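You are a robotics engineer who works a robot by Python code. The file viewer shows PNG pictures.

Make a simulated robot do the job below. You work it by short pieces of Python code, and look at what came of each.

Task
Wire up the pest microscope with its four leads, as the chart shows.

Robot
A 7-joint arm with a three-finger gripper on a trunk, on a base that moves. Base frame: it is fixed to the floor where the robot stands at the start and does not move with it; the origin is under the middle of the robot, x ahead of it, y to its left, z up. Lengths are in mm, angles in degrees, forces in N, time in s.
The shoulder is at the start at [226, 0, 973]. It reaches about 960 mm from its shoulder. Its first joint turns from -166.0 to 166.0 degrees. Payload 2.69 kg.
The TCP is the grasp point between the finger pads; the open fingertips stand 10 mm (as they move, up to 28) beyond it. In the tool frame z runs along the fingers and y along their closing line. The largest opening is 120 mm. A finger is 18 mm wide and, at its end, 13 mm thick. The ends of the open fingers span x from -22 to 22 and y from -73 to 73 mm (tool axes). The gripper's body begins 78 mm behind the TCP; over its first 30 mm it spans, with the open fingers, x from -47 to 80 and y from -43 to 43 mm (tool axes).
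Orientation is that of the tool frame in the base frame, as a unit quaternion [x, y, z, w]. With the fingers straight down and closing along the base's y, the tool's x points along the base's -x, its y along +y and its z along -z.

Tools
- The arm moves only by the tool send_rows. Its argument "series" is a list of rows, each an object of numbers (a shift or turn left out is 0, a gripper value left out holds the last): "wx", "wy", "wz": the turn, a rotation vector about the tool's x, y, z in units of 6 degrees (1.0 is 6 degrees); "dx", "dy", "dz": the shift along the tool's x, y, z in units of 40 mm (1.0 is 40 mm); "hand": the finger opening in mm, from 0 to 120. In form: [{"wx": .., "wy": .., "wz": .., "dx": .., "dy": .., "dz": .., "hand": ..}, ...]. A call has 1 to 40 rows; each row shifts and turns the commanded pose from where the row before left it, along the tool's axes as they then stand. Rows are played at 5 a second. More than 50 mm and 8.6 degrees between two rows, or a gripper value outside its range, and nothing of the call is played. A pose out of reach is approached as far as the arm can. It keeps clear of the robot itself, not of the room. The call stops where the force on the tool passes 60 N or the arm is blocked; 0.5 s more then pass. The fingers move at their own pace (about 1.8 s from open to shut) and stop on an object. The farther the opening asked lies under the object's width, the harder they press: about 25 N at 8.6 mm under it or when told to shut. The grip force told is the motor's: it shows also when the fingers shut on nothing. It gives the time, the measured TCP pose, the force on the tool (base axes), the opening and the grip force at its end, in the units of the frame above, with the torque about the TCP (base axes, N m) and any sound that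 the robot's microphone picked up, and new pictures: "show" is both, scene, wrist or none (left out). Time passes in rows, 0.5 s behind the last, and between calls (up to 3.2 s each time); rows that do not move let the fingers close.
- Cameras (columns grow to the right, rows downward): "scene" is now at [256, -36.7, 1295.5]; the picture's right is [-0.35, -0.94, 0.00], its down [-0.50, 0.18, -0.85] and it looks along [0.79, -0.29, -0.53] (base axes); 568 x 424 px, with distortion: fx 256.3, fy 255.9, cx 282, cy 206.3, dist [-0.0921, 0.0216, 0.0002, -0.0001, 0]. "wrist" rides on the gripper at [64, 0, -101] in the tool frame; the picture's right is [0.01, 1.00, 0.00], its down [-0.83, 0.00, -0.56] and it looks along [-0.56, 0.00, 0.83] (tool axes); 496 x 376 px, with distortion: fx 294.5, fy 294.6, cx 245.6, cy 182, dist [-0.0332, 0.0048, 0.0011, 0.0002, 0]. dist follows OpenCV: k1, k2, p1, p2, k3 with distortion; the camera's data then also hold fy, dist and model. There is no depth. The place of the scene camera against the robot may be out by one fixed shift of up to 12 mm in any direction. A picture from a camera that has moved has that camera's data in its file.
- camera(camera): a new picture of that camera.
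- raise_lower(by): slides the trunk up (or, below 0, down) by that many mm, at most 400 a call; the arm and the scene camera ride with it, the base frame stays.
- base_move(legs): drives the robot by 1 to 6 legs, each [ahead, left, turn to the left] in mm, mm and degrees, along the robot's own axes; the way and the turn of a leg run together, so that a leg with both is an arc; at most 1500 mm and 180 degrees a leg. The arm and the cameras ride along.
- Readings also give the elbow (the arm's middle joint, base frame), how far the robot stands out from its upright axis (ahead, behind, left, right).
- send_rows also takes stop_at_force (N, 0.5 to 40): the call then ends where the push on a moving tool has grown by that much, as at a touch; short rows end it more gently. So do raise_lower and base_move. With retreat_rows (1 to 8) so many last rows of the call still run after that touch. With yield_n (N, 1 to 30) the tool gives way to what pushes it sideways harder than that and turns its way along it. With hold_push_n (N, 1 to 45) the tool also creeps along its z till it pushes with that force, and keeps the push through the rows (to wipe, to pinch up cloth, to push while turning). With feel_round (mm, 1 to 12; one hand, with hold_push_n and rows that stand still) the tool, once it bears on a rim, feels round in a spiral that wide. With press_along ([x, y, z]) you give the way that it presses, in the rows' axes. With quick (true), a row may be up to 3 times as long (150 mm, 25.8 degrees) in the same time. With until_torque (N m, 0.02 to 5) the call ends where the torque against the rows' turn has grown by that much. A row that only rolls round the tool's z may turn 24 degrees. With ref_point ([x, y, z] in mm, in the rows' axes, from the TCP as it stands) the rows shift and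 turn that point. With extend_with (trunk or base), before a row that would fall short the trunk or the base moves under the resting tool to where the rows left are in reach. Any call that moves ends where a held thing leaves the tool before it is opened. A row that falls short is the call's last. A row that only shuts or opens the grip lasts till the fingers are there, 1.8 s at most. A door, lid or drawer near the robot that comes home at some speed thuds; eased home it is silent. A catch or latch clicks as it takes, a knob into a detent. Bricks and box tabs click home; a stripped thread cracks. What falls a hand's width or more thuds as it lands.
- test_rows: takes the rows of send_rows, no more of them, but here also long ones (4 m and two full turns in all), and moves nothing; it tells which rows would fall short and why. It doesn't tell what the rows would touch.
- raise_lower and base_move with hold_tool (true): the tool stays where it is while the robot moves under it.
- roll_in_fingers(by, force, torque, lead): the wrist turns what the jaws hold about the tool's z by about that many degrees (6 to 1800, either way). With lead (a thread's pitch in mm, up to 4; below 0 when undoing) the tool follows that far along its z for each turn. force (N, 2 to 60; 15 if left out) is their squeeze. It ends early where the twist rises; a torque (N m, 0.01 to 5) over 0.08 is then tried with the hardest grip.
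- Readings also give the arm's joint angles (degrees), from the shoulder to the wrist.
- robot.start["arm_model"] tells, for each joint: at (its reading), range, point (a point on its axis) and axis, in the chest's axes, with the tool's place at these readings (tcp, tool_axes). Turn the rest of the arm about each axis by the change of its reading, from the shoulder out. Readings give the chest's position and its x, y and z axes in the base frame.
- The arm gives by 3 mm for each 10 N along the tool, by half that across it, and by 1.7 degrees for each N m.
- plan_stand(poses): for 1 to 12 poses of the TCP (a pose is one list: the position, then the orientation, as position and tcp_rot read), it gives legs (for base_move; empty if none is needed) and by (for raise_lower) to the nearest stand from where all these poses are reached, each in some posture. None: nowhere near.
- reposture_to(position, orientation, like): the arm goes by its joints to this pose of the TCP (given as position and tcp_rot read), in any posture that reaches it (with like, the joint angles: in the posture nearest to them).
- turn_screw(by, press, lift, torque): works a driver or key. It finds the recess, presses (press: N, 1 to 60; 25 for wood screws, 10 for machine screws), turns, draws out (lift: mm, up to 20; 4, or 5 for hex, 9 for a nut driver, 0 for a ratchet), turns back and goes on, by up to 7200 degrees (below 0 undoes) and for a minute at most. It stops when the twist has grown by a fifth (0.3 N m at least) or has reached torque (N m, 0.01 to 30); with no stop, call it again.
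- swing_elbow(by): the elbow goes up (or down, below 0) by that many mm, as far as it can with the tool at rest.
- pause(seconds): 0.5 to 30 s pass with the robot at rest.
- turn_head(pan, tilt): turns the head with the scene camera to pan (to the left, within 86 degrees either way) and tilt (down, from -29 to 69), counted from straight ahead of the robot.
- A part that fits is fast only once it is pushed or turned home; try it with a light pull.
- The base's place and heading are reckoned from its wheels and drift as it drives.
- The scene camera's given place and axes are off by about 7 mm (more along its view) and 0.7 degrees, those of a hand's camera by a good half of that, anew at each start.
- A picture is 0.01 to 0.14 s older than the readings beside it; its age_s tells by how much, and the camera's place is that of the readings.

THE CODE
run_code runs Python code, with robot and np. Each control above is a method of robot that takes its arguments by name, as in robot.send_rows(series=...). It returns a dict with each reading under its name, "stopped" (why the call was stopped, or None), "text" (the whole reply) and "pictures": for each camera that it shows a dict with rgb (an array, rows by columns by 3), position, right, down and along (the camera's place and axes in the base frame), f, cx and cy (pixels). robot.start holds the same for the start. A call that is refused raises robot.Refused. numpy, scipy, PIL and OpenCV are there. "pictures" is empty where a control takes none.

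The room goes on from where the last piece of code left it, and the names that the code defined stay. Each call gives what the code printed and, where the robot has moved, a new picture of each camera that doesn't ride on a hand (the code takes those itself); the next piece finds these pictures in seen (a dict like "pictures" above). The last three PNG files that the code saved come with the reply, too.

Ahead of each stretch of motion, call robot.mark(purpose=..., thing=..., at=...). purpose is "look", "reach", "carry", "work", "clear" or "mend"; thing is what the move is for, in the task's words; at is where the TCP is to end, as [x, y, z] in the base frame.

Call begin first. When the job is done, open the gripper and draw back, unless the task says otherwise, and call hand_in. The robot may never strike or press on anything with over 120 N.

Request:
begin()

```text
The code runs in /workdir/runs/start0.
clock: 0.0
position: [502.3, 155.2, 999.8]
tcp_rot: [0.002, 1.0, 0.0, -0.001]
force: [1.4, -0.2, -0.1]
moment: [0.0, 0.01, 0.0]
grip_width: 120.0
gripper_force: 0.1
joint angles: [37.4, 107.8, -53.9, 122.1, -54.0, 108.3, -83.5]
elbow: [509.9, -180.9, 1104.7]
trunk travel left (down, up): [-550.0, 63.0]
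robot x, y, heading: [-1.2, 2.4, -0.1]
stands out: [587.0, 306.0, 306.0, 306.0]
chest position: [126.4, -0.1, 972.9]
chest axes: [[1.0, 0.0, 0.0], [0.0, 1.0, 0.0], [0.0, 0.0, 1.0]]
head pan, tilt: [-20.2, 32.2]
at 0 s; pictures: scene
```

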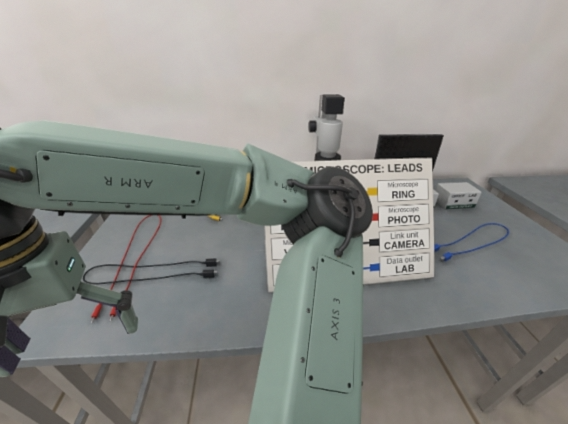

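```python
import json
s=robot.start
for k,v in s.items():
    if k not in('pictures',): print(k, v)
print({k:{kk:vv for kk,vv in v.items() if kk!='rgb'} for k,v in s['pictures'].items()})
from PIL import Image
r=robot.camera(camera='wrist')
print(r['text'])
Image.fromarray(r['pictures']['wrist']['rgb']).resize((992,752),Image.LANCZOS).save('w.png')
r=robot.camera(camera='scene')
Image.fromarray(r['pictures']['scene']['rgb']).resize((568*3,424*3),Image.LANCZOS).save('s.png')
print([m for m in dir(robot) if not m.startswith('_')])
```

```text
stopped None
text clock: 0.0
position: [502.3, 155.2, 999.8]
tcp_rot: [0.002, 1.0, 0.0, -0.001]
force: [1.4, -0.2, -0.1]
moment: [0.0, 0.01, 0.0]
grip_width: 120.0
gripper_force: 0.1
joint angles: [37.4, 107.8, -53.9, 122.1, -54.0, 108.3, -83.5]
elbow: [509.9, -180.9, 1104.7]
trunk travel left (down, up): [-550.0, 63.0]
robot x, y, heading: [-1.2, 2.4, -0.1]
stands out: [587.0, 306.0, 306.0, 306.0]
chest position: [126.4, -0.1, 972.9]
chest axes: [[1.0, 0.0, 0.0], [0.0, 1.0, 0.0], [0.0, 0.0, 1.0]]
head pan, tilt: [-20.2, 32.2]
clock 0.0
position [502.3, 155.2, 999.8]
tcp_rot [0.002, 1.0, 0.0, -0.001]
force [1.4, -0.2, -0.1]
moment [0.0, 0.01, 0.0]
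grip_width 120.0
gripper_force 0.1
joint angles [37.4, 107.8, -53.9, 122.1, -54.0, 108.3, -83.5]
elbow [509.9, -180.9, 1104.7]
trunk travel left (down, up) [-550.0, 63.0]
robot x, y, heading [-1.2, 2.4, -0.1]
stands out [587.0, 306.0, 306.0, 306.0]
chest position [126.4, -0.1, 972.9]
chest axes [[1.0, 0.0, 0.0], [0.0, 1.0, 0.0], [0.0, 0.0, 1.0]]
head pan, tilt [-20.2, 32.2]
arm_model {'at': [37.42, 107.79, -53.89, 122.07, -54.04, 108.28, -83.46], 'range': [[-164.0, 164.0], [-66.0, 124.0], [-147.0, 147.0], [2.0, 147.0], [-164.0, 164.0], [-115.0, 115.0], [-172.0, 172.0]], 'point': [[100.0, 0.0, 100.0], [100.0, 0.0, 0.0], [181.7, -62.5, 33.0], [384.5, -181.8, 129.8], [401.4, -76.3, 185.5], [375.2, 154.7, 262.2], [375.2, 154.7, 192.2]], 'axis': [[0.0, 0.0, -1.0], [-0.6077, -0.7942, 0.0], [0.7562, -0.5786, 0.3056], [-0.5542, -0.318, 0.7693], [-0.1066, 0.9437, 0.3133], [-0.9936, -0.1126, 0.001], [-0.0009, -0.0006, -1.0]], 'slides': [False, False, False, False, False, False, False], 'tcp': [375.0, 154.6, 26.8], 'tool_axes': [[-1.0, 0.0013, 0.0009], [0.0013, 1.0, -0.0006], [-0.0009, -0.0006, -1.0]]}
{'scene': {'position': array([ 256. ,  -36.7, 1295.5]), 'right': array([-0.3451, -0.9386,  0.    ]), 'down': array([-0.4999,  0.1838, -0.8464]), 'along': array([ 0.7944, -0.2921, -0.5326]), 'f': 256.3, 'cx': 282.0, 'cy': 206.3, 'fy': 255.9, 'dist': array([-0.0921,  0.0216,  0.0002, -0.0001,  0.    ]), 'model': 'radial', 'age_s': 0.049}, 'wrist': {'position': array([ 436.4,  154.4, 1102.3]), 'right': array([-0.0031,  1.    , -0.0021]), 'down': array([0.8308, 0.0037, 0.5565]), 'along': array([ 5.565e-01,  1.000e-04, -8.308e-01]), 'f': 294.5, 'cx': 245.6, 'cy': 182.0, 'fy': 294.6, 'dist': array([-0.0332,  0.0048,  0.0011,  0.0002,  0.    ]), 'model': 'radial', 'age_s': 0.03}}
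taken
['Refused', 'start']
at 0 s; pictures: w.png, s.png
```

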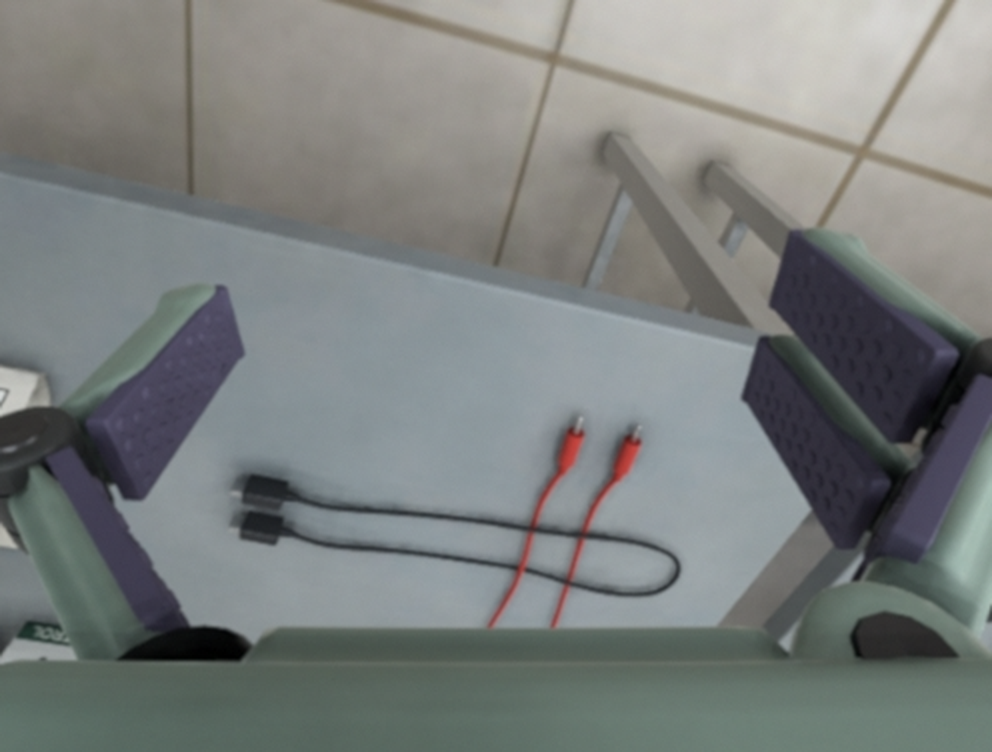

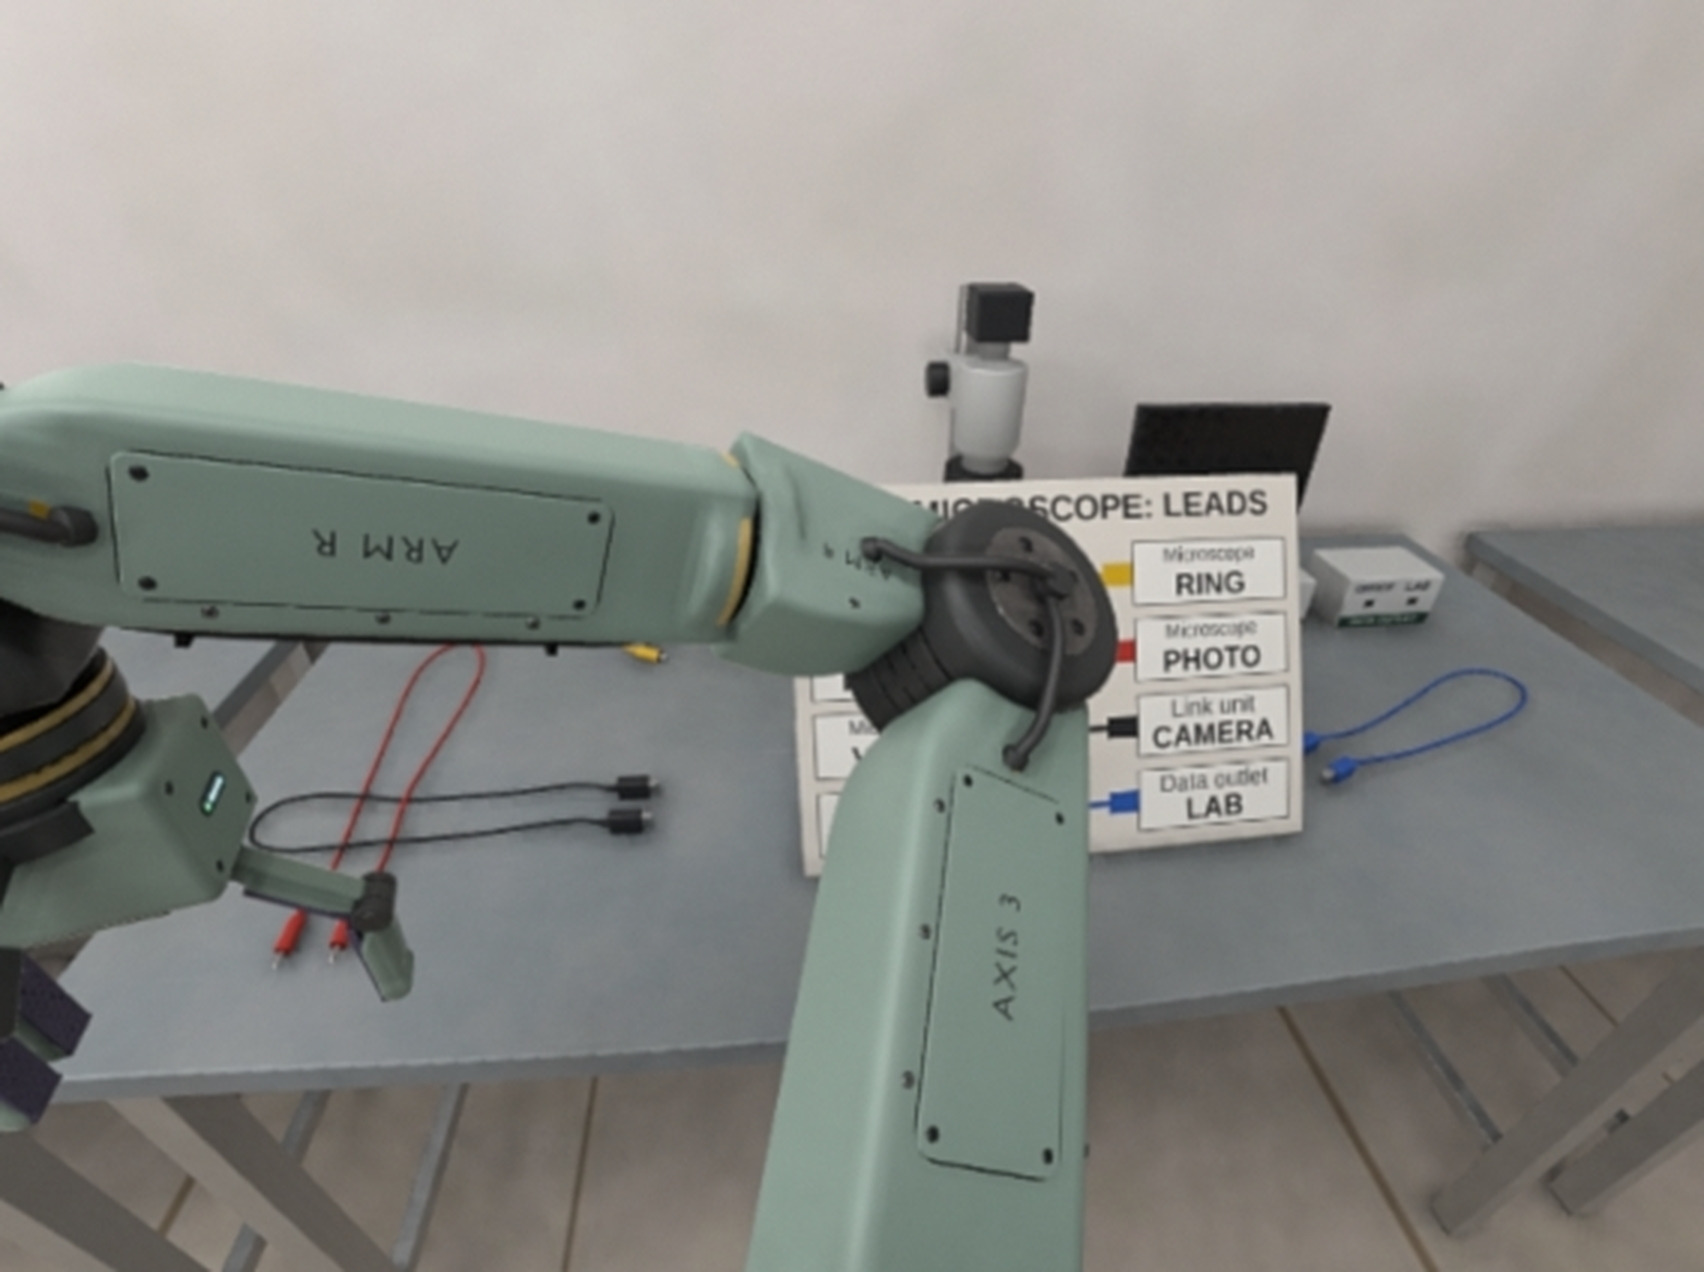

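```python
import cv2
from scipy.spatial.transform import Rotation as Rot
np.set_printoptions(precision=2,suppress=True,linewidth=150)
def Kof(p): return np.array([[p['f'],0,p['cx']],[0,p.get('fy',p['f']),p['cy']],[0,0,1.]])
def Rof(p): return np.array([p['right'],p['down'],p['along']],float).T
def ray(p,u,v):
    x=cv2.undistortPointsIter(np.array([[[u,v]]],float),Kof(p),np.array(p['dist'],float),None,None,(3,100,1e-9))[0,0]
    d=Rof(p)@np.array([x[0],x[1],1]); return d/np.linalg.norm(d)
def onz(p,u,v,z):
    d=ray(p,u,v); o=np.array(p['position']); return o+d*(z-o[2])/d[2]
def onplane(p,u,v,p0,n):
    d=ray(p,u,v); o=np.array(p['position']); return o+d*np.dot(np.array(p0)-o,n)/np.dot(d,n)
def proj(p,X):
    X=np.atleast_2d(np.array(X,float)); c=(X-p['position'])@Rof(p)
    return cv2.projectPoints(c,np.zeros(3),np.zeros(3),Kof(p),np.array(p['dist'],float))[0][:,0]
def tri(obs):
    A=np.zeros((3,3));b=np.zeros(3)
    for p,u,v in obs:
        d=ray(p,u,v);M=np.eye(3)-np.outer(d,d);A+=M;b+=M@p['position']
    X=np.linalg.solve(A,b)
    return X,[np.linalg.norm(np.cross(X-p['position'],ray(p,u,v))) for p,u,v in obs]
def save(p,name,k=3,box=None):
    im=Image.fromarray(p['rgb'])
    if box: im=im.crop(box)
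    im.resize((im.width*k,im.height*k),Image.BICUBIC).save(name)
S0=r['pictures']['scene']; W0=robot.camera(camera='wrist')['pictures']['wrist']
for a,b in [((635/3,787/3),(260/2,528/2)),((627/3,821/3),(265/2,491/2)),((289/3,938/3),(626/2,457/2)),((250/3,830/3),(679/2,569/2))]:
    print(tri([(S0,a[0]-.33,a[1]-.33),(W0,b[0]-.25,b[1]-.25)]))
```

```text
(array([805.2 , -29.72, 788.46]), [np.float64(0.9183726450124223), np.float64(0.9183726450122941)])
(array([765.09, -17.38, 787.5 ]), [np.float64(1.312011704247609), np.float64(1.312011704247458)])
(array([729.63, 252.21, 785.01]), [np.float64(0.29549657860645806), np.float64(0.2954965786066614)])
(array([896.32, 329.6 , 758.65]), [np.float64(2.545934706260783), np.float64(2.5459347062611624)])
at 0 s; pictures: none, as the robot has not moved
```

```python
for n,(u,v) in dict(e1=(60,1078),e2=(790,1040),e3=(1090,1010),e4=(1700,930),backR=(1410,537),left=(330,645),chartL=(806,877),chartR=(1303,832),outletL=(1338,627),outletR=(1428,622),blue=(1338,770),blue2=(1310,742),blueloop=(1525,695),yellow=(645,655),redloop=(465,645)).items():
    print(n,onz(S0,u/3-.33,v/3-.33,780))
```

```text
e1 [660.55 383.8  780.  ]
e2 [531.73 -96.62 780.  ]
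e3 [ 477.32 -301.67  780.  ]
e4 [ 340.39 -807.3   780.  ]
backR [  947.72 -1258.95   780.  ]
left [1191.85  304.38  780.  ]
chartL [ 661.23 -149.59  780.  ]
chartR [ 547.19 -580.38  780.  ]
outletL [ 790.82 -906.67  780.  ]
outletR [  755.73 -1037.03   780.  ]
blue [ 594.79 -679.44  780.  ]
blue2 [ 637.1  -686.73  780.  ]
blueloop [ 601.65 -998.51  780.  ]
yellow [1034.05  -68.7   780.  ]
redloop [1131.96  138.81  780.  ]
at 0 s; pictures: none, as the robot has not moved
```

```python
from scipy.spatial.transform import Slerp
ST={'last':robot.start}
def upd(r):
    if 'position' in r: ST['last']=r
    return r
def pose():
    r=ST['last']; return np.array(r['position'],float),Rot.from_quat(r['tcp_rot'])
def Rdown(yaw,pitch=0,roll=0):
    # yaw: heading of the tool's -x (deg); pitch>0 tips fingers forward
    return Rot.from_euler('z',yaw,degrees=True)*Rot.from_euler('x',roll,degrees=True)*Rot.from_euler('y',-pitch,degrees=True)*Rot.from_quat([0,1,0,0])
def rows_from(poses,p0=None,R0=None):
    if p0 is None: p0,R0=pose()
    rows=[]
    for p,R,h in poses:
        d=R0.inv().apply(np.array(p)-p0)/40; w=(R0.inv()*R).as_rotvec(degrees=True)/6
        row=dict(dx=float(d[0]),dy=float(d[1]),dz=float(d[2]),wx=float(w[0]),wy=float(w[1]),wz=float(w[2]))
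        if h is not None: row['hand']=float(h)
        rows.append(row); p0,R0=np.array(p,float),R
    return rows
def path(wps,step=40,astep=7.5,blend=40,p0=None,R0=None,ease=True):
    """wps: list of (pos,Rot or None,hand or None). smooth path with rounded corners"""
    if p0 is None: p0,R0=pose()
    P=[np.array(p0,float)];Rs=[R0];H=[None]
    for p,R,h in wps:
        P.append(np.array(p,float));Rs.append(R if R is not None else Rs[-1]);H.append(h)
    L=[max(np.linalg.norm(P[i+1]-P[i])/step,np.degrees((Rs[i].inv()*Rs[i+1]).magnitude())/astep,1e-3) for i in range(len(P)-1)]
    T=np.r_[0,np.cumsum(L)]; sl=Slerp(T,Rot.concatenate(Rs)); P=np.array(P)
    def at(t):
        p=np.array([np.interp(t,T,P[:,k]) for k in range(3)])
        for i in range(1,len(T)-1):
            b=min(blend/step,L[i-1]/2,L[i]/2)
            if b>0 and abs(t-T[i])<b:
                a=P[i]+(P[i-1]-P[i])*b/L[i-1]; c=P[i]+(P[i+1]-P[i])*b/L[i]; s=(t-T[i]+b)/(2*b)
                p=(1-s)**2*a+2*s*(1-s)*P[i]+s*s*c
        return p
    n=int(np.ceil(T[-1]))
    if ease and n>=2:
        w=np.r_[0.5,np.ones(max(n-1,1)),0.5]; ts=np.cumsum(w)/w.sum()*T[-1]
    else: ts=np.arange(1,n+1)/n*T[-1]
    out=[]
    for t in ts:
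        t=min(t,T[-1]); i=min(np.searchsorted(T,t-1e-9),len(T)-1)
        out.append((at(t),sl(t),H[max(i,1)]))
    return out
def brief(r):
    ks=['stopped','clock','position','tcp_rot','force','moment','grip_width','gripper_force','joint angles','elbow']
    print(' | '.join(f"{k}: {r[k]}" for k in ks if k in r))
    for l in r['text'].split('\n'):
        if not any(l.startswith(k) for k in ks+['trunk','robot x','stands','chest','head']): print('  >',l)
def go(wps,show=None,step=40,astep=7.5,blend=40,**kw):
    rows=rows_from(path(wps,step,astep,blend))
    while rows:
        part,rows=rows[:40],rows[40:]
        a=dict(series=part,**kw)
        if show and not rows: a['show']=show
        r=upd(robot.send_rows(**a))
        if r['stopped']: break
    brief(r); return r
def test(wps,**kw):
    r=robot.test_rows(series=rows_from(path(wps,**kw))[:40]); print(r['text']); return r
r=test([((400,-380,980),Rdown(-45),70)])
print(r.keys())
```

```text
every row is in reach
dict_keys(['stopped', 'text', 'every row is in reach', 'pictures'])
at 0 s; pictures: scene
```

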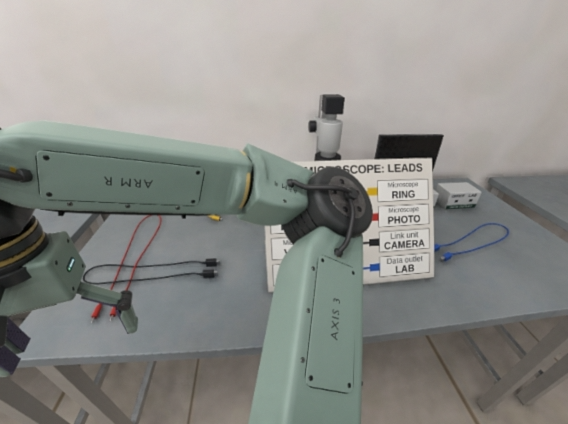

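```python
robot.mark(purpose='look',thing='chart',at=[370,-430,970])
r=go([((490,-170,990),Rdown(-15),80),((370,-430,970),Rdown(-30),60)],show='both',blend=150,step=45)
S1=r['pictures']['scene'];W1=r['pictures']['wrist']
save(S1,'s.png',3);save(W1,'w.png',2)
```

```text
stopped: None | clock: 3.2 | position: [401.5, -364.2, 977.0] | tcp_rot: [0.224, 0.975, 0.0, 0.001] | force: [-0.3, 0.2, -0.4] | moment: [0.01, -0.01, 0.01] | grip_width: 60.1 | gripper_force: 0.1 | joint angles: [119.5, 99.6, -59.3, 110.5, -68.6, 114.3, -155.8] | elbow: [78.1, -321.7, 1049.4]
  > out of reach, approached as far as the arm can: row 13 (row 13: the arm would meet the robot's body; short by 10.0 mm and 1.0 degrees)
  > joints allow a turn about the tool's z of: [0.0, -10.0]
at 3 s; pictures: scene, s.png, w.png
```

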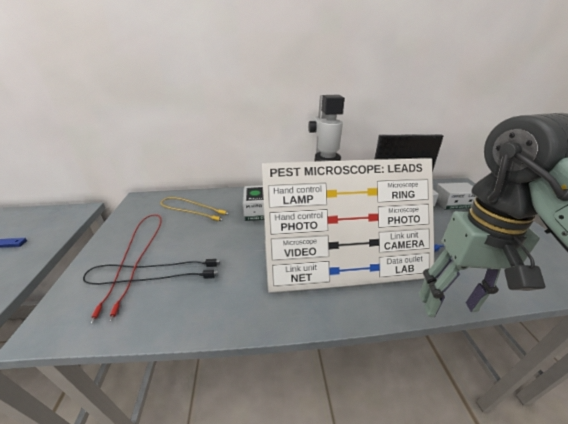

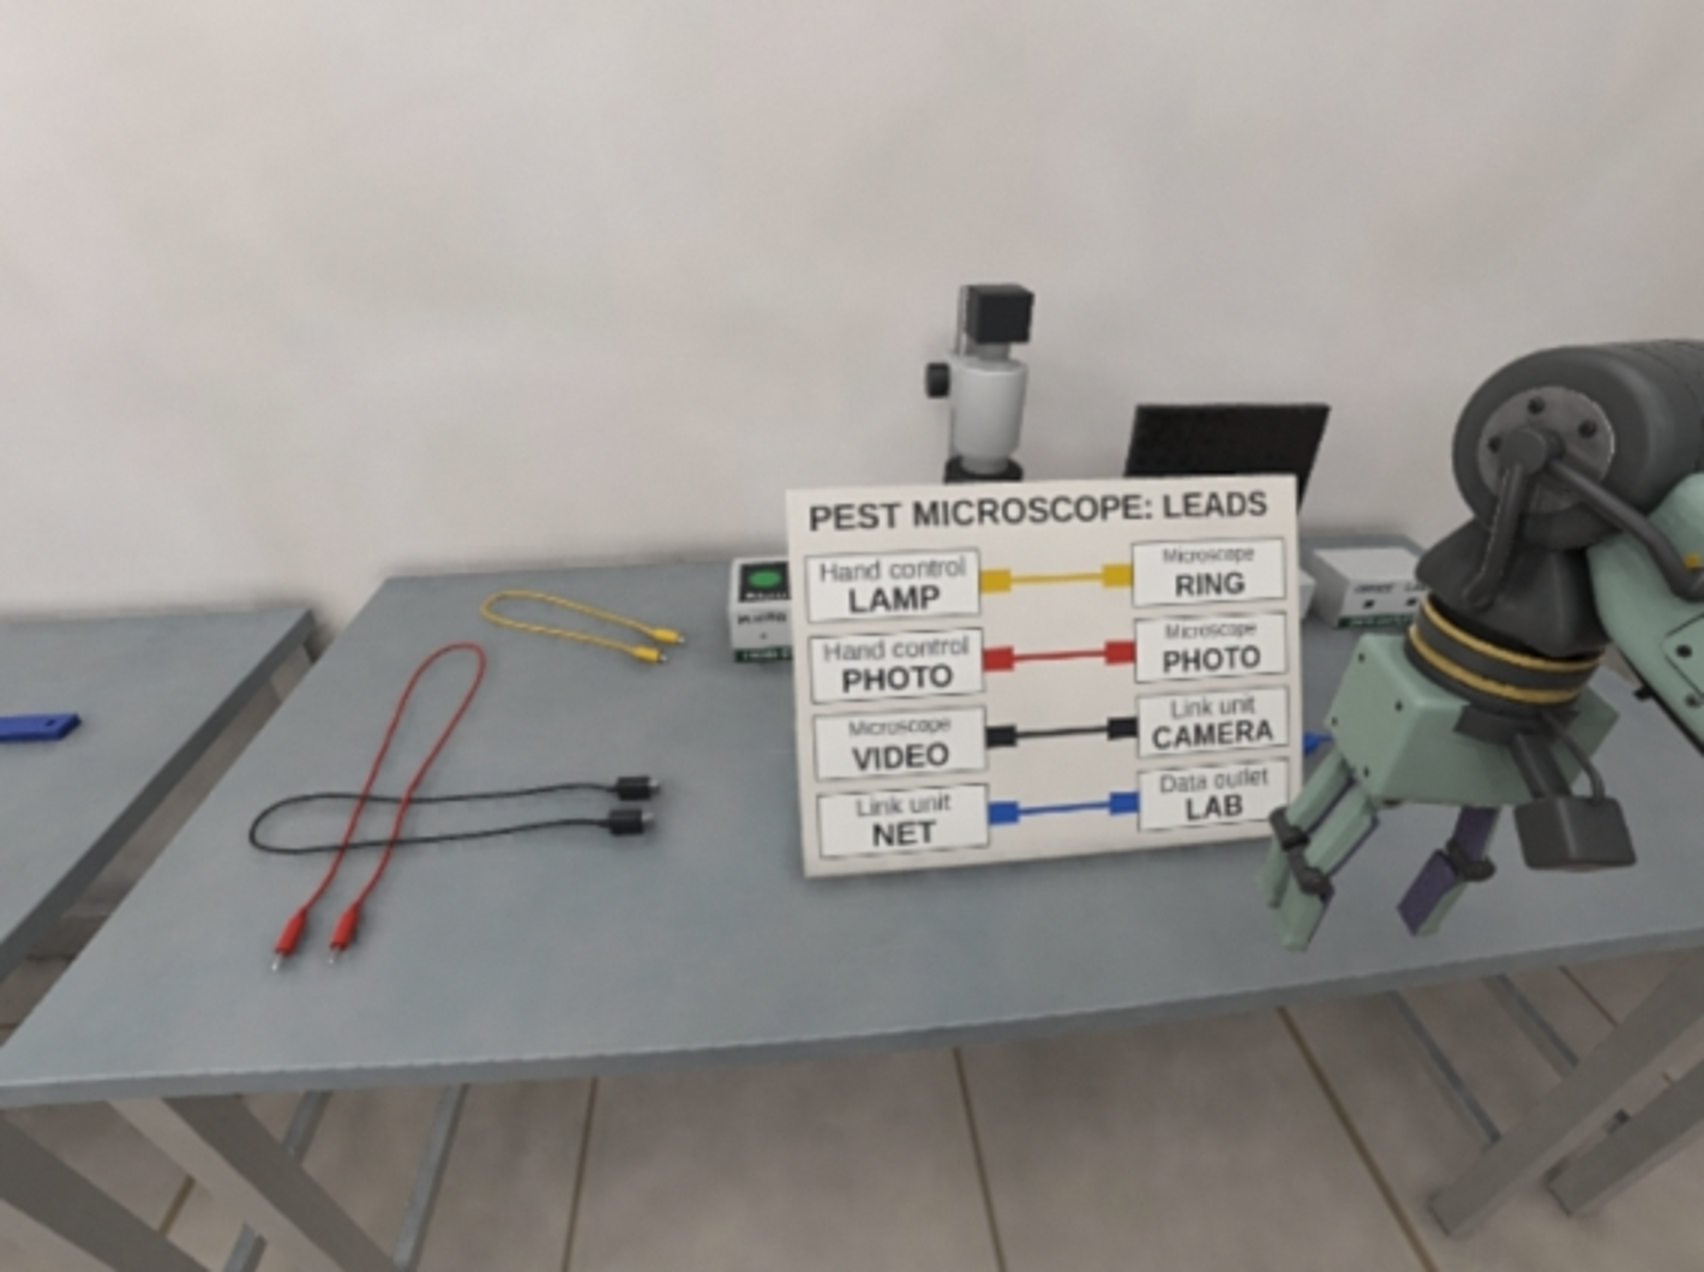

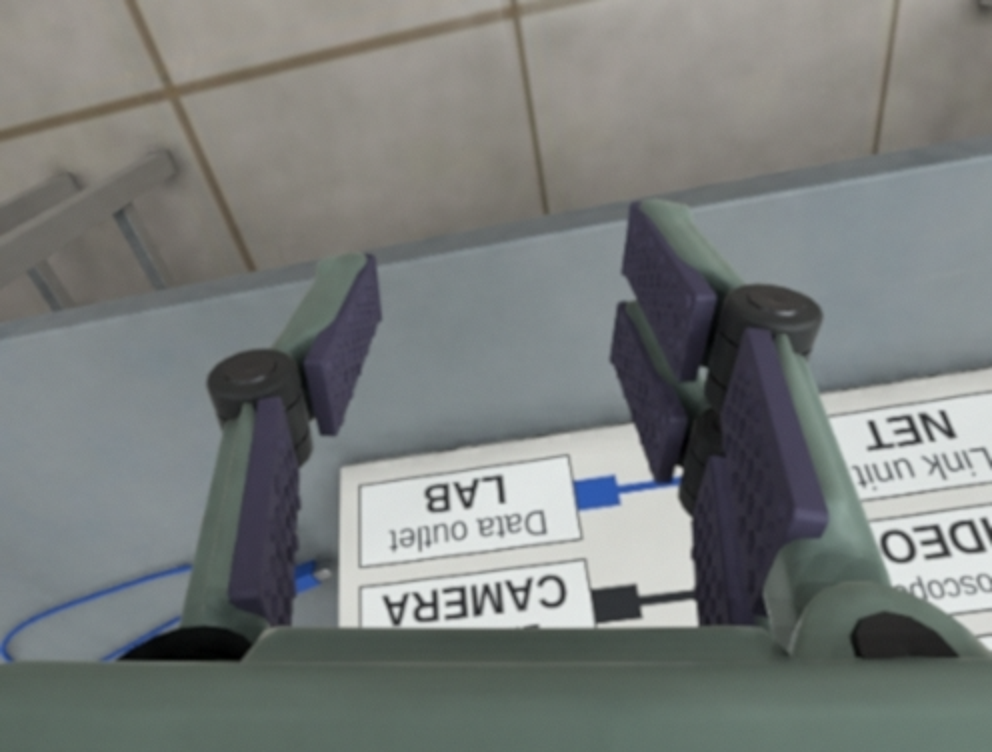

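```python
def px(u,v,k=3): return ((u+.5)/k-.5,(v+.5)/k-.5)
print(tri([(S1,*px(1303,832)),(W1,*px(342,467,2))]))
print(tri([(S1,*px(1292,757)),(W1,*px(360,567,2))]))
print(tri([(S1,*px(1140,765)),(W1,*px(580,538,2))]))
print(tri([(S1,*px(1141,830)),(W1,*px(568,455,2))]))
print(tri([(S1,*px(1137,697)),(W1,*px(600,636,2))]))
E=np.array([onz(S1,*px(u,v),780) for u,v in [(0,1082),(300,1066),(600,1050),(900,1026),(1200,997),(1500,960),(1700,932)]])
print(E); c=np.polyfit(E[:,1],E[:,0],1); print(c,np.degrees(np.arctan(c[0])))
TH=-np.degrees(np.arctan(c[0]))
U=np.array([np.cos(np.radians(TH)),np.sin(np.radians(TH)),0]);V=np.array([-U[1],U[0],0]);Z=np.array([0,0,1.])
def uv(X): X=np.array(X,float); return np.array([X@U,X@V,X[...,2]]).T
def B(u,v,z): return u*U+v*V+z*Z
for n,(u,v) in dict(cBL=(806,877),cBR=(1303,832),tBL=(388,578),tFL=(0,1075),hcL=(733,662),red1=(289,935),red2=(343,928),blk1=(627,821),blk2=(635,787),y1=(668,635),y2=(647,655)).items():
    print(n,uv(onz(S1,*px(u,v),780)))
# chart top: same v as bottom
for (u,v),(u2,v2) in [((786,491),(806,877)),((1296,475),(1303,832))]:
    b=onz(S1,*px(u2,v2),780); print(uv(onplane(S1,*px(u,v),b,V)))
```

```text
(array([ 504.22, -501.72,  854.  ]), [np.float64(1.5138842492127524), np.float64(1.5138842492127624)])
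(array([ 538.35, -505.22,  896.48]), [np.float64(5.366247229368572), np.float64(5.36624722936845)])
(array([ 589.48, -404.75,  877.08]), [np.float64(5.998807212164961), np.float64(5.998807212164912)])
(array([ 562.82, -396.18,  838.39]), [np.float64(2.5562013278712232), np.float64(2.5562013278712645)])
(array([ 618.47, -411.59,  918.31]), [np.float64(9.193476499069412), np.float64(9.193476499069318)])
[[ 671.56  422.52  780.  ]
 [ 619.28  225.97  780.  ]
 [ 567.74   27.65  780.  ]
 [ 515.52 -171.42  780.  ]
 [ 455.77 -382.7   780.  ]
 [ 387.57 -623.43  780.  ]
 [ 339.4  -806.22  780.  ]]
[  0.27 558.81] 15.181527198489851
cBL [678.    28.76 780.  ]
cBR [ 680.72 -417.61  780.  ]
tBL [1244.04  604.57  780.  ]
tFL [542.26 587.71 780.  ]
hcL [994.02 100.   780.  ]
red1 [645.7  440.78 780.  ]
red2 [650.56 399.13 780.  ]
blk1 [752.74 186.66 780.  ]
blk2 [795.89 185.4  780.  ]
y1 [1058.59  182.12  780.  ]
y2 [1017.04  202.4   780.  ]
[1356.94   28.76  839.6 ]
[ 842.76 -417.61 1055.64]
at 3 s; pictures: none, as the robot has not moved
```

```python
def cam(n):
    r=robot.camera(camera=n); return r['pictures'][n]
def info(p): print({k:v for k,v in p.items() if k in('position','right','down','along','age_s')})
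S1b=cam('scene');W1b=cam('wrist')
for p in (S1,S1b,W1,W1b): info(p)
print(ST['last']['text'])
save(S1b,'s.png',6,(250,140,470,310));save(W1b,'w.png',3)
```

```text
{'position': array([ 255.9,  -36.8, 1296.4]), 'right': array([-0.35, -0.94, -0.  ]), 'down': array([-0.5 ,  0.18, -0.85]), 'along': array([ 0.79, -0.29, -0.53]), 'age_s': 0.031}
{'position': array([ 255.9,  -36.8, 1296.4]), 'right': array([-0.35, -0.94, -0.  ]), 'down': array([-0.5 ,  0.18, -0.85]), 'along': array([ 0.79, -0.29, -0.53]), 'age_s': 0.031}
{'position': array([ 342.3, -337.4, 1078.2]), 'right': array([0.43, 0.9 , 0.  ]), 'down': array([ 0.75, -0.36,  0.56]), 'along': array([ 0.5 , -0.24, -0.83]), 'age_s': 0.046}
{'position': array([ 342.3, -337.4, 1078.2]), 'right': array([0.43, 0.9 , 0.  ]), 'down': array([ 0.75, -0.36,  0.56]), 'along': array([ 0.5 , -0.24, -0.83]), 'age_s': 0.046}
clock: 3.2
position: [401.5, -364.2, 977.0]
tcp_rot: [0.224, 0.975, 0.0, 0.001]
force: [-0.3, 0.2, -0.4]
moment: [0.01, -0.01, 0.01]
grip_width: 60.1
gripper_force: 0.1
joint angles: [119.5, 99.6, -59.3, 110.5, -68.6, 114.3, -155.8]
elbow: [78.1, -321.7, 1049.4]
out of reach, approached as far as the arm can: row 13 (row 13: the arm would meet the robot's body; short by 10.0 mm and 1.0 degrees)
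joints allow a turn about the tool's z of: [0.0, -10.0]
trunk travel left (down, up): [-550.0, 63.0]
robot x, y, heading: [-1.2, 2.4, -0.1]
stands out: [450.0, 306.0, 306.0, 418.0]
chest position: [125.9, -1.0, 973.9]
chest axes: [[1.0, 0.0, 0.0001], [0.0, 1.0, 0.0001], [-0.0001, -0.0001, 1.0]]
head pan, tilt: [-20.2, 32.2]
at 3 s; pictures: s.png, w.png
```

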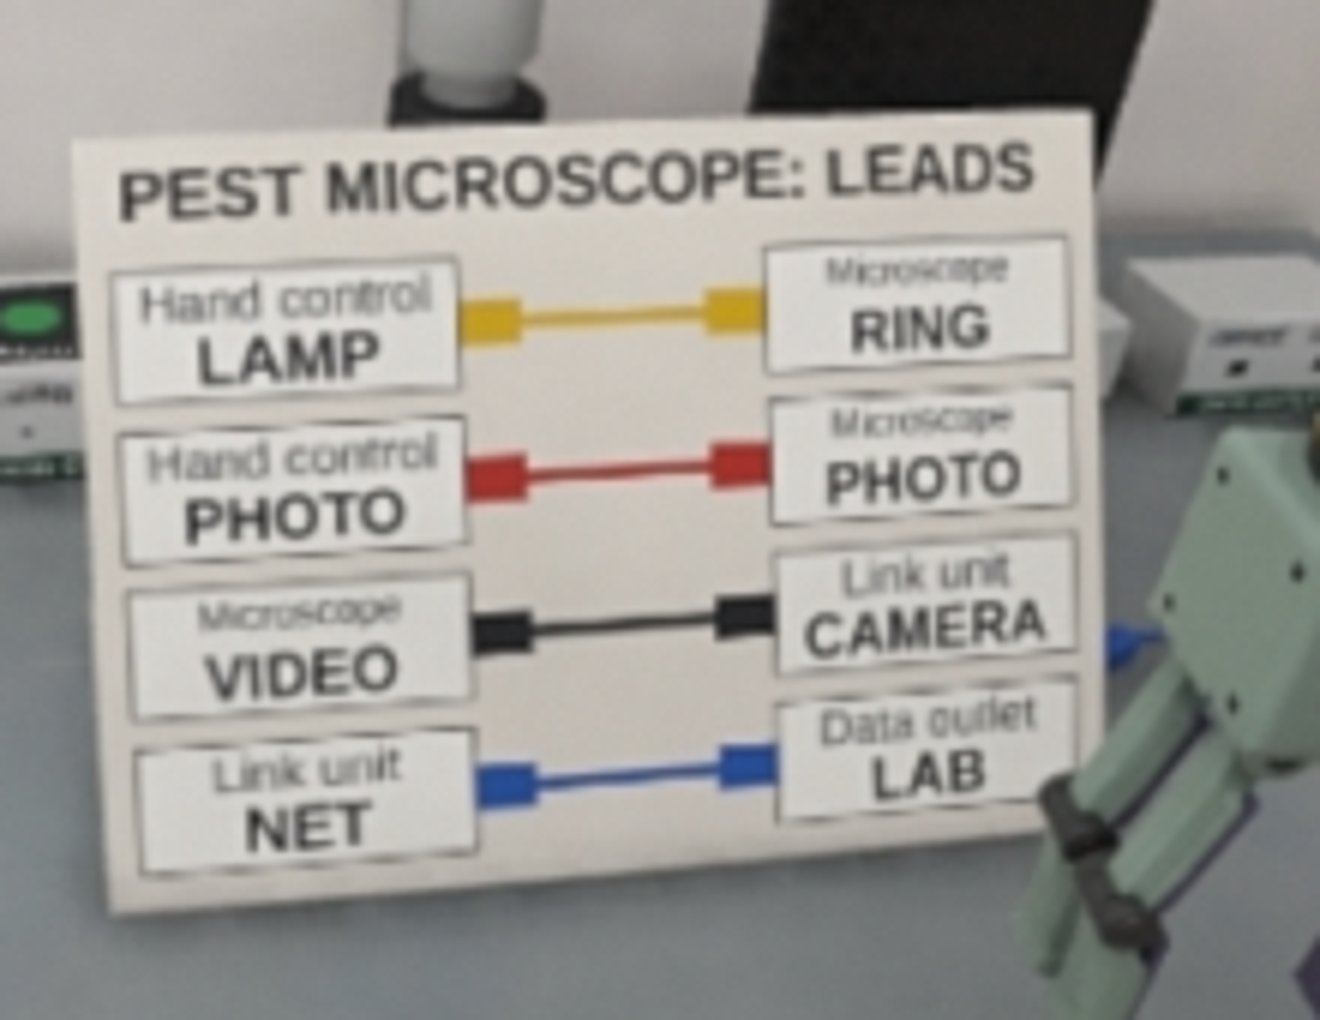

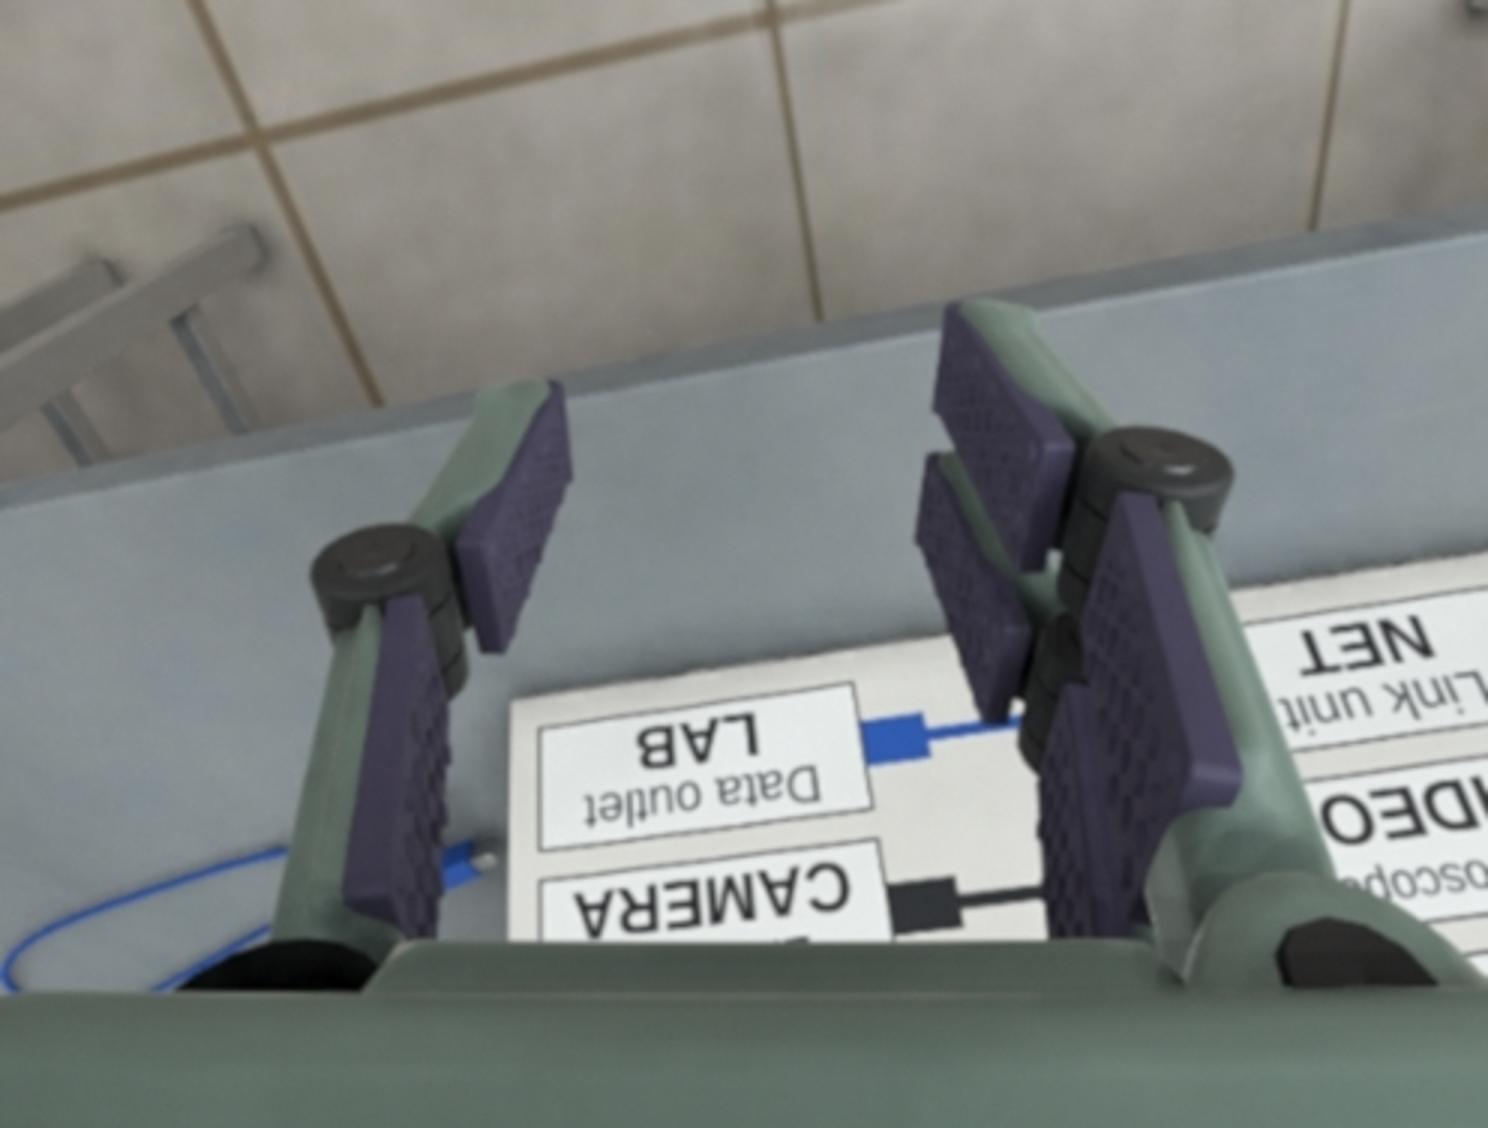

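```python
def zp(u,v,k,o=(0,0)): return (o[0]+(u+.5)/k-.5,o[1]+(v+.5)/k-.5)
o=(250,140)
for a,b in [((775,703),(873,808)),((1077,674),(539,851)),((778,823),(853,682)),((776,675),(878,838)),((1076,652),(540,881))]:
    X,e=tri([(S1b,*zp(*a,6,o)),(W1b,*zp(*b,3))]); print(uv(X),np.round(e,1))
for z in (760,780,800,820):
    print(z,[uv(onz(W1b,*zp(*b,3),z)) for b in [(0,510),(700,385),(1487,232),(511,701)]])
    print('  ',[uv(onz(S1b,*zp(*b,6,o),z)) for b in [(110,913),(1030,835)]],uv(onz(S1,*px(900,1026),z)))
```

```text
[ 674.96 -234.86  874.1 ] [3.3 3.3]
[ 660.26 -351.02  889.28] [5. 5.]
[ 648.98 -234.6   835.33] [2.2 2.2]
[ 679.84 -234.94  883.83] [3.9 3.9]
[ 665.68 -351.09  896.73] [4.5 4.5]
760 [array([ 552.27, -583.82,  760.  ]), array([ 552.12, -275.28,  760.  ]), array([543.65,  13.42, 760.  ]), array([ 698.69, -401.02,  760.  ])]
   [array([695.22,  29.69, 760.  ]), array([ 695.56, -394.71,  760.  ])] [553.49 -32.84 760.  ]
780 [array([ 543.87, -561.96,  780.  ]), array([ 543.73, -272.81,  780.  ]), array([535.8 ,  -2.25, 780.  ]), array([ 681.09, -390.64,  780.  ])]
   [array([678.87,  29.76, 780.  ]), array([ 679.19, -378.82,  780.  ])] [542.42 -30.44 780.  ]
800 [array([ 535.48, -540.09,  800.  ]), array([ 535.35, -270.34,  800.  ]), array([527.95, -17.93, 800.  ]), array([ 663.49, -380.27,  800.  ])]
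   [array([662.51,  29.83, 800.  ]), array([ 662.82, -362.93,  800.  ])] [531.35 -28.04 800.  ]
820 [array([ 527.08, -518.23,  820.  ]), array([ 526.96, -267.87,  820.  ]), array([520.09, -33.6 , 820.  ]), array([ 645.9, -369.9,  820. ])]
   [array([646.16,  29.9 , 820.  ]), array([ 646.46, -347.04,  820.  ])] [520.28 -25.64 820.  ]
at 3 s; pictures: none, as the robot has not moved
```

```python
from scipy.optimize import least_squares
AM=robot.start['arm_model']
AX=np.array(AM['axis']);AX/=np.linalg.norm(AX,axis=1)[:,None];PT=np.array(AM['point']);Q0=np.array(AM['at']);RNG=np.array(AM['range'])
T0p=np.array(AM['tcp']);T0R=Rot.from_matrix(np.array(AM['tool_axes']).T)
def fk(q):
    R=np.eye(3);t=np.zeros(3);pts=[]
    for i in range(7):
        pts.append(R@PT[i]+t)
        Ri=Rot.from_rotvec(AX[i]*np.radians(q[i]-Q0[i])).as_matrix()
        t=R@(PT[i]-Ri@PT[i])+t;R=R@Ri
    return R@T0p+t,Rot.from_matrix(R)*T0R,np.array(pts)
def chest(r=None):
    r=r or ST['last']; return np.array(r['chest position']),Rot.from_matrix(np.array(r['chest axes']).T)
def fkb(q,ch=None):
    c,C=ch or chest(); p,R,pts=fk(q); return C.apply(p)+c,C*R,C.apply(pts)+c
print(fkb(ST['last']['joint angles']))
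def ik(p,R,q0,ch=None,ez=None,w=0.02):
    def f(q):
        a,A,pts=fkb(q,ch); e=[*(a-p),*((R.inv()*A).as_rotvec(degrees=True)*5),*(w*(q-q0))]
        if ez is not None: e.append(0.1*(pts[3][2]-ez))
        return e
    s=least_squares(f,np.clip(q0,RNG[:,0]+1.1,RNG[:,1]-1.1),bounds=(RNG[:,0]+1,RNG[:,1]-1))
    return s.x,np.linalg.norm(s.fun[:6]),fkb(s.x,ch)[2]
def chest_at(u,v,h,z=1033):
    C=Rot.from_euler('z',TH+h,degrees=True); return B(u,v,0)+C.apply([127,0,z]),C
ch=chest_at(200,80,0)
for n,(u,v,z,yaw) in dict(yel=(1050,190,808,-100),red=(650,420,808,-185),blk=(775,185,808,-90),hc=(965,30,835,0),mic=(965,-150,835,0),vid=(965,-300,835,0)).items():
    q0=np.array([30,110,-50,100,-50,80,-70-yaw*0.9])
    q,e,pts=ik(B(u,v,z),Rdown(TH+yaw),q0,ch,ez=1200); print(n,q.round(0),round(e,1),uv(pts[3]))
save(W0,'w.png',8,(230,195,350,315))
```

```text
(array([ 400.81, -364.62,  976.71]), Rotation.from_matrix(array([[-0.9 ,  0.44,  0.  ],
                            [ 0.44,  0.9 , -0.  ],
                            [-0.  ,  0.  , -1.  ]])), array([[ 225.89,   -1.01, 1073.91],
       [ 225.9 ,   -1.  ,  973.91],
       [ 173.45,  -93.71,  991.91],
       [  78.98, -322.26, 1051.67],
       [ 177.58, -358.07, 1110.95],
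       [ 400.42, -364.52, 1212.1 ],
       [ 400.57, -364.6 , 1142.11]]))
yel [   9.  121. -146.   69.  -33.   61.  -52.] 0.1 [ 750.56   51.49 1192.17]
red [   1.  119. -106.  123.  -72.   63.  118.] 0.0 [ 746.81  108.4  1199.6 ]
blk [  46.  119. -102.  131.  -74.   63.  -12.] 0.0 [ 673.85 -125.25 1199.66]
hc [  47.  120. -115.   94.  -59.   66. -146.] 0.0 [ 668.35 -132.27 1198.93]
mic [  57.  120. -122.   83.  -53.   66. -171.] 0.1 [ 626.23 -174.82 1194.92]
vid [  70.   96.  -93.   73.  -87.   87. -171.] 45.3 [ 583.64 -243.85 1070.75]
at 3 s; pictures: w.png
```

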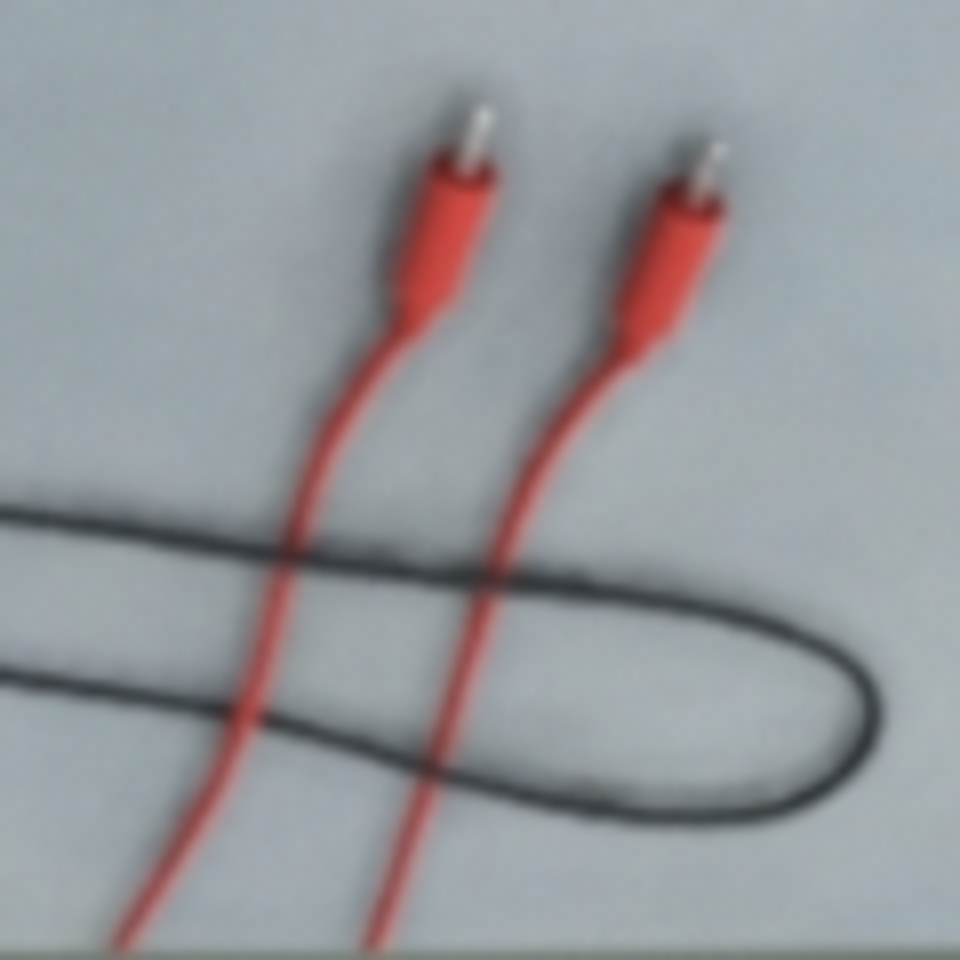

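```python
def base_now():
    x,y,h=ST['last']['robot x, y, heading']; return np.array([x,y,0.]),h
def leg_to(u,v,h,frm=None):
    p,hh=frm or base_now(); d=Rot.from_euler('z',-hh,degrees=True).apply(B(u,v,0)-p)[:2]; th=np.radians(TH+h-hh)
    if abs(th)>1e-4:
        Vm=np.array([[np.sin(th),-(1-np.cos(th))],[1-np.cos(th),np.sin(th)]])/th; d=np.linalg.solve(Vm,d)
    return [float(d[0]),float(d[1]),float(np.degrees(th))]
robot.mark(purpose='reach',thing='yellow lead',at=B(1030,190,960).round().tolist())
r=upd(robot.raise_lower(by=60)); brief(r)
l=leg_to(215,130,0);print(l)
r=upd(robot.base_move(legs=[l])); print(r['text']); print(uv(base_now()[0]))
S2=r['pictures']['scene'];save(S2,'s.png',3)
W2=cam('wrist');save(W2,'w.png',2)
```

```text
stopped: None | clock: 4.5 | position: [398.9, -363.2, 1036.7] | tcp_rot: [0.224, 0.975, -0.001, 0.001] | force: [-0.3, 0.2, 1.0] | moment: [0.01, 0.04, -0.01] | grip_width: 60.1 | gripper_force: 0.1 | joint angles: [119.5, 99.8, -59.2, 110.5, -68.5, 114.3, -155.8] | elbow: [81.0, -319.9, 1112.2]
[232.37945695023535, 98.72657936311572, -15.08152719848985]
clock: 6.6
position: [533.7, -389.0, 1037.3]
tcp_rot: [0.348, 0.937, -0.001, 0.001]
force: [0.2, 0.1, -0.7]
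moment: [0.0, -0.02, 0.0]
grip_width: 60.1
gripper_force: 0.0
joint angles: [119.5, 99.9, -59.2, 110.4, -68.4, 114.3, -155.8]
elbow: [232.6, -263.2, 1110.8]
trunk travel left (down, up): [-609.0, 4.0]
robot x, y, heading: [237.9, 63.8, -15.2]
stands out: [450.0, 306.0, 306.0, 417.0]
chest position: [362.3, 32.9, 1032.3]
chest axes: [[0.966, -0.2585, -0.0001], [0.2585, 0.966, 0.0], [0.0001, 0.0, 1.0]]
head pan, tilt: [-20.2, 32.2]
[212.89 123.87   0.  ]
at 7 s; pictures: scene, s.png, w.png
```

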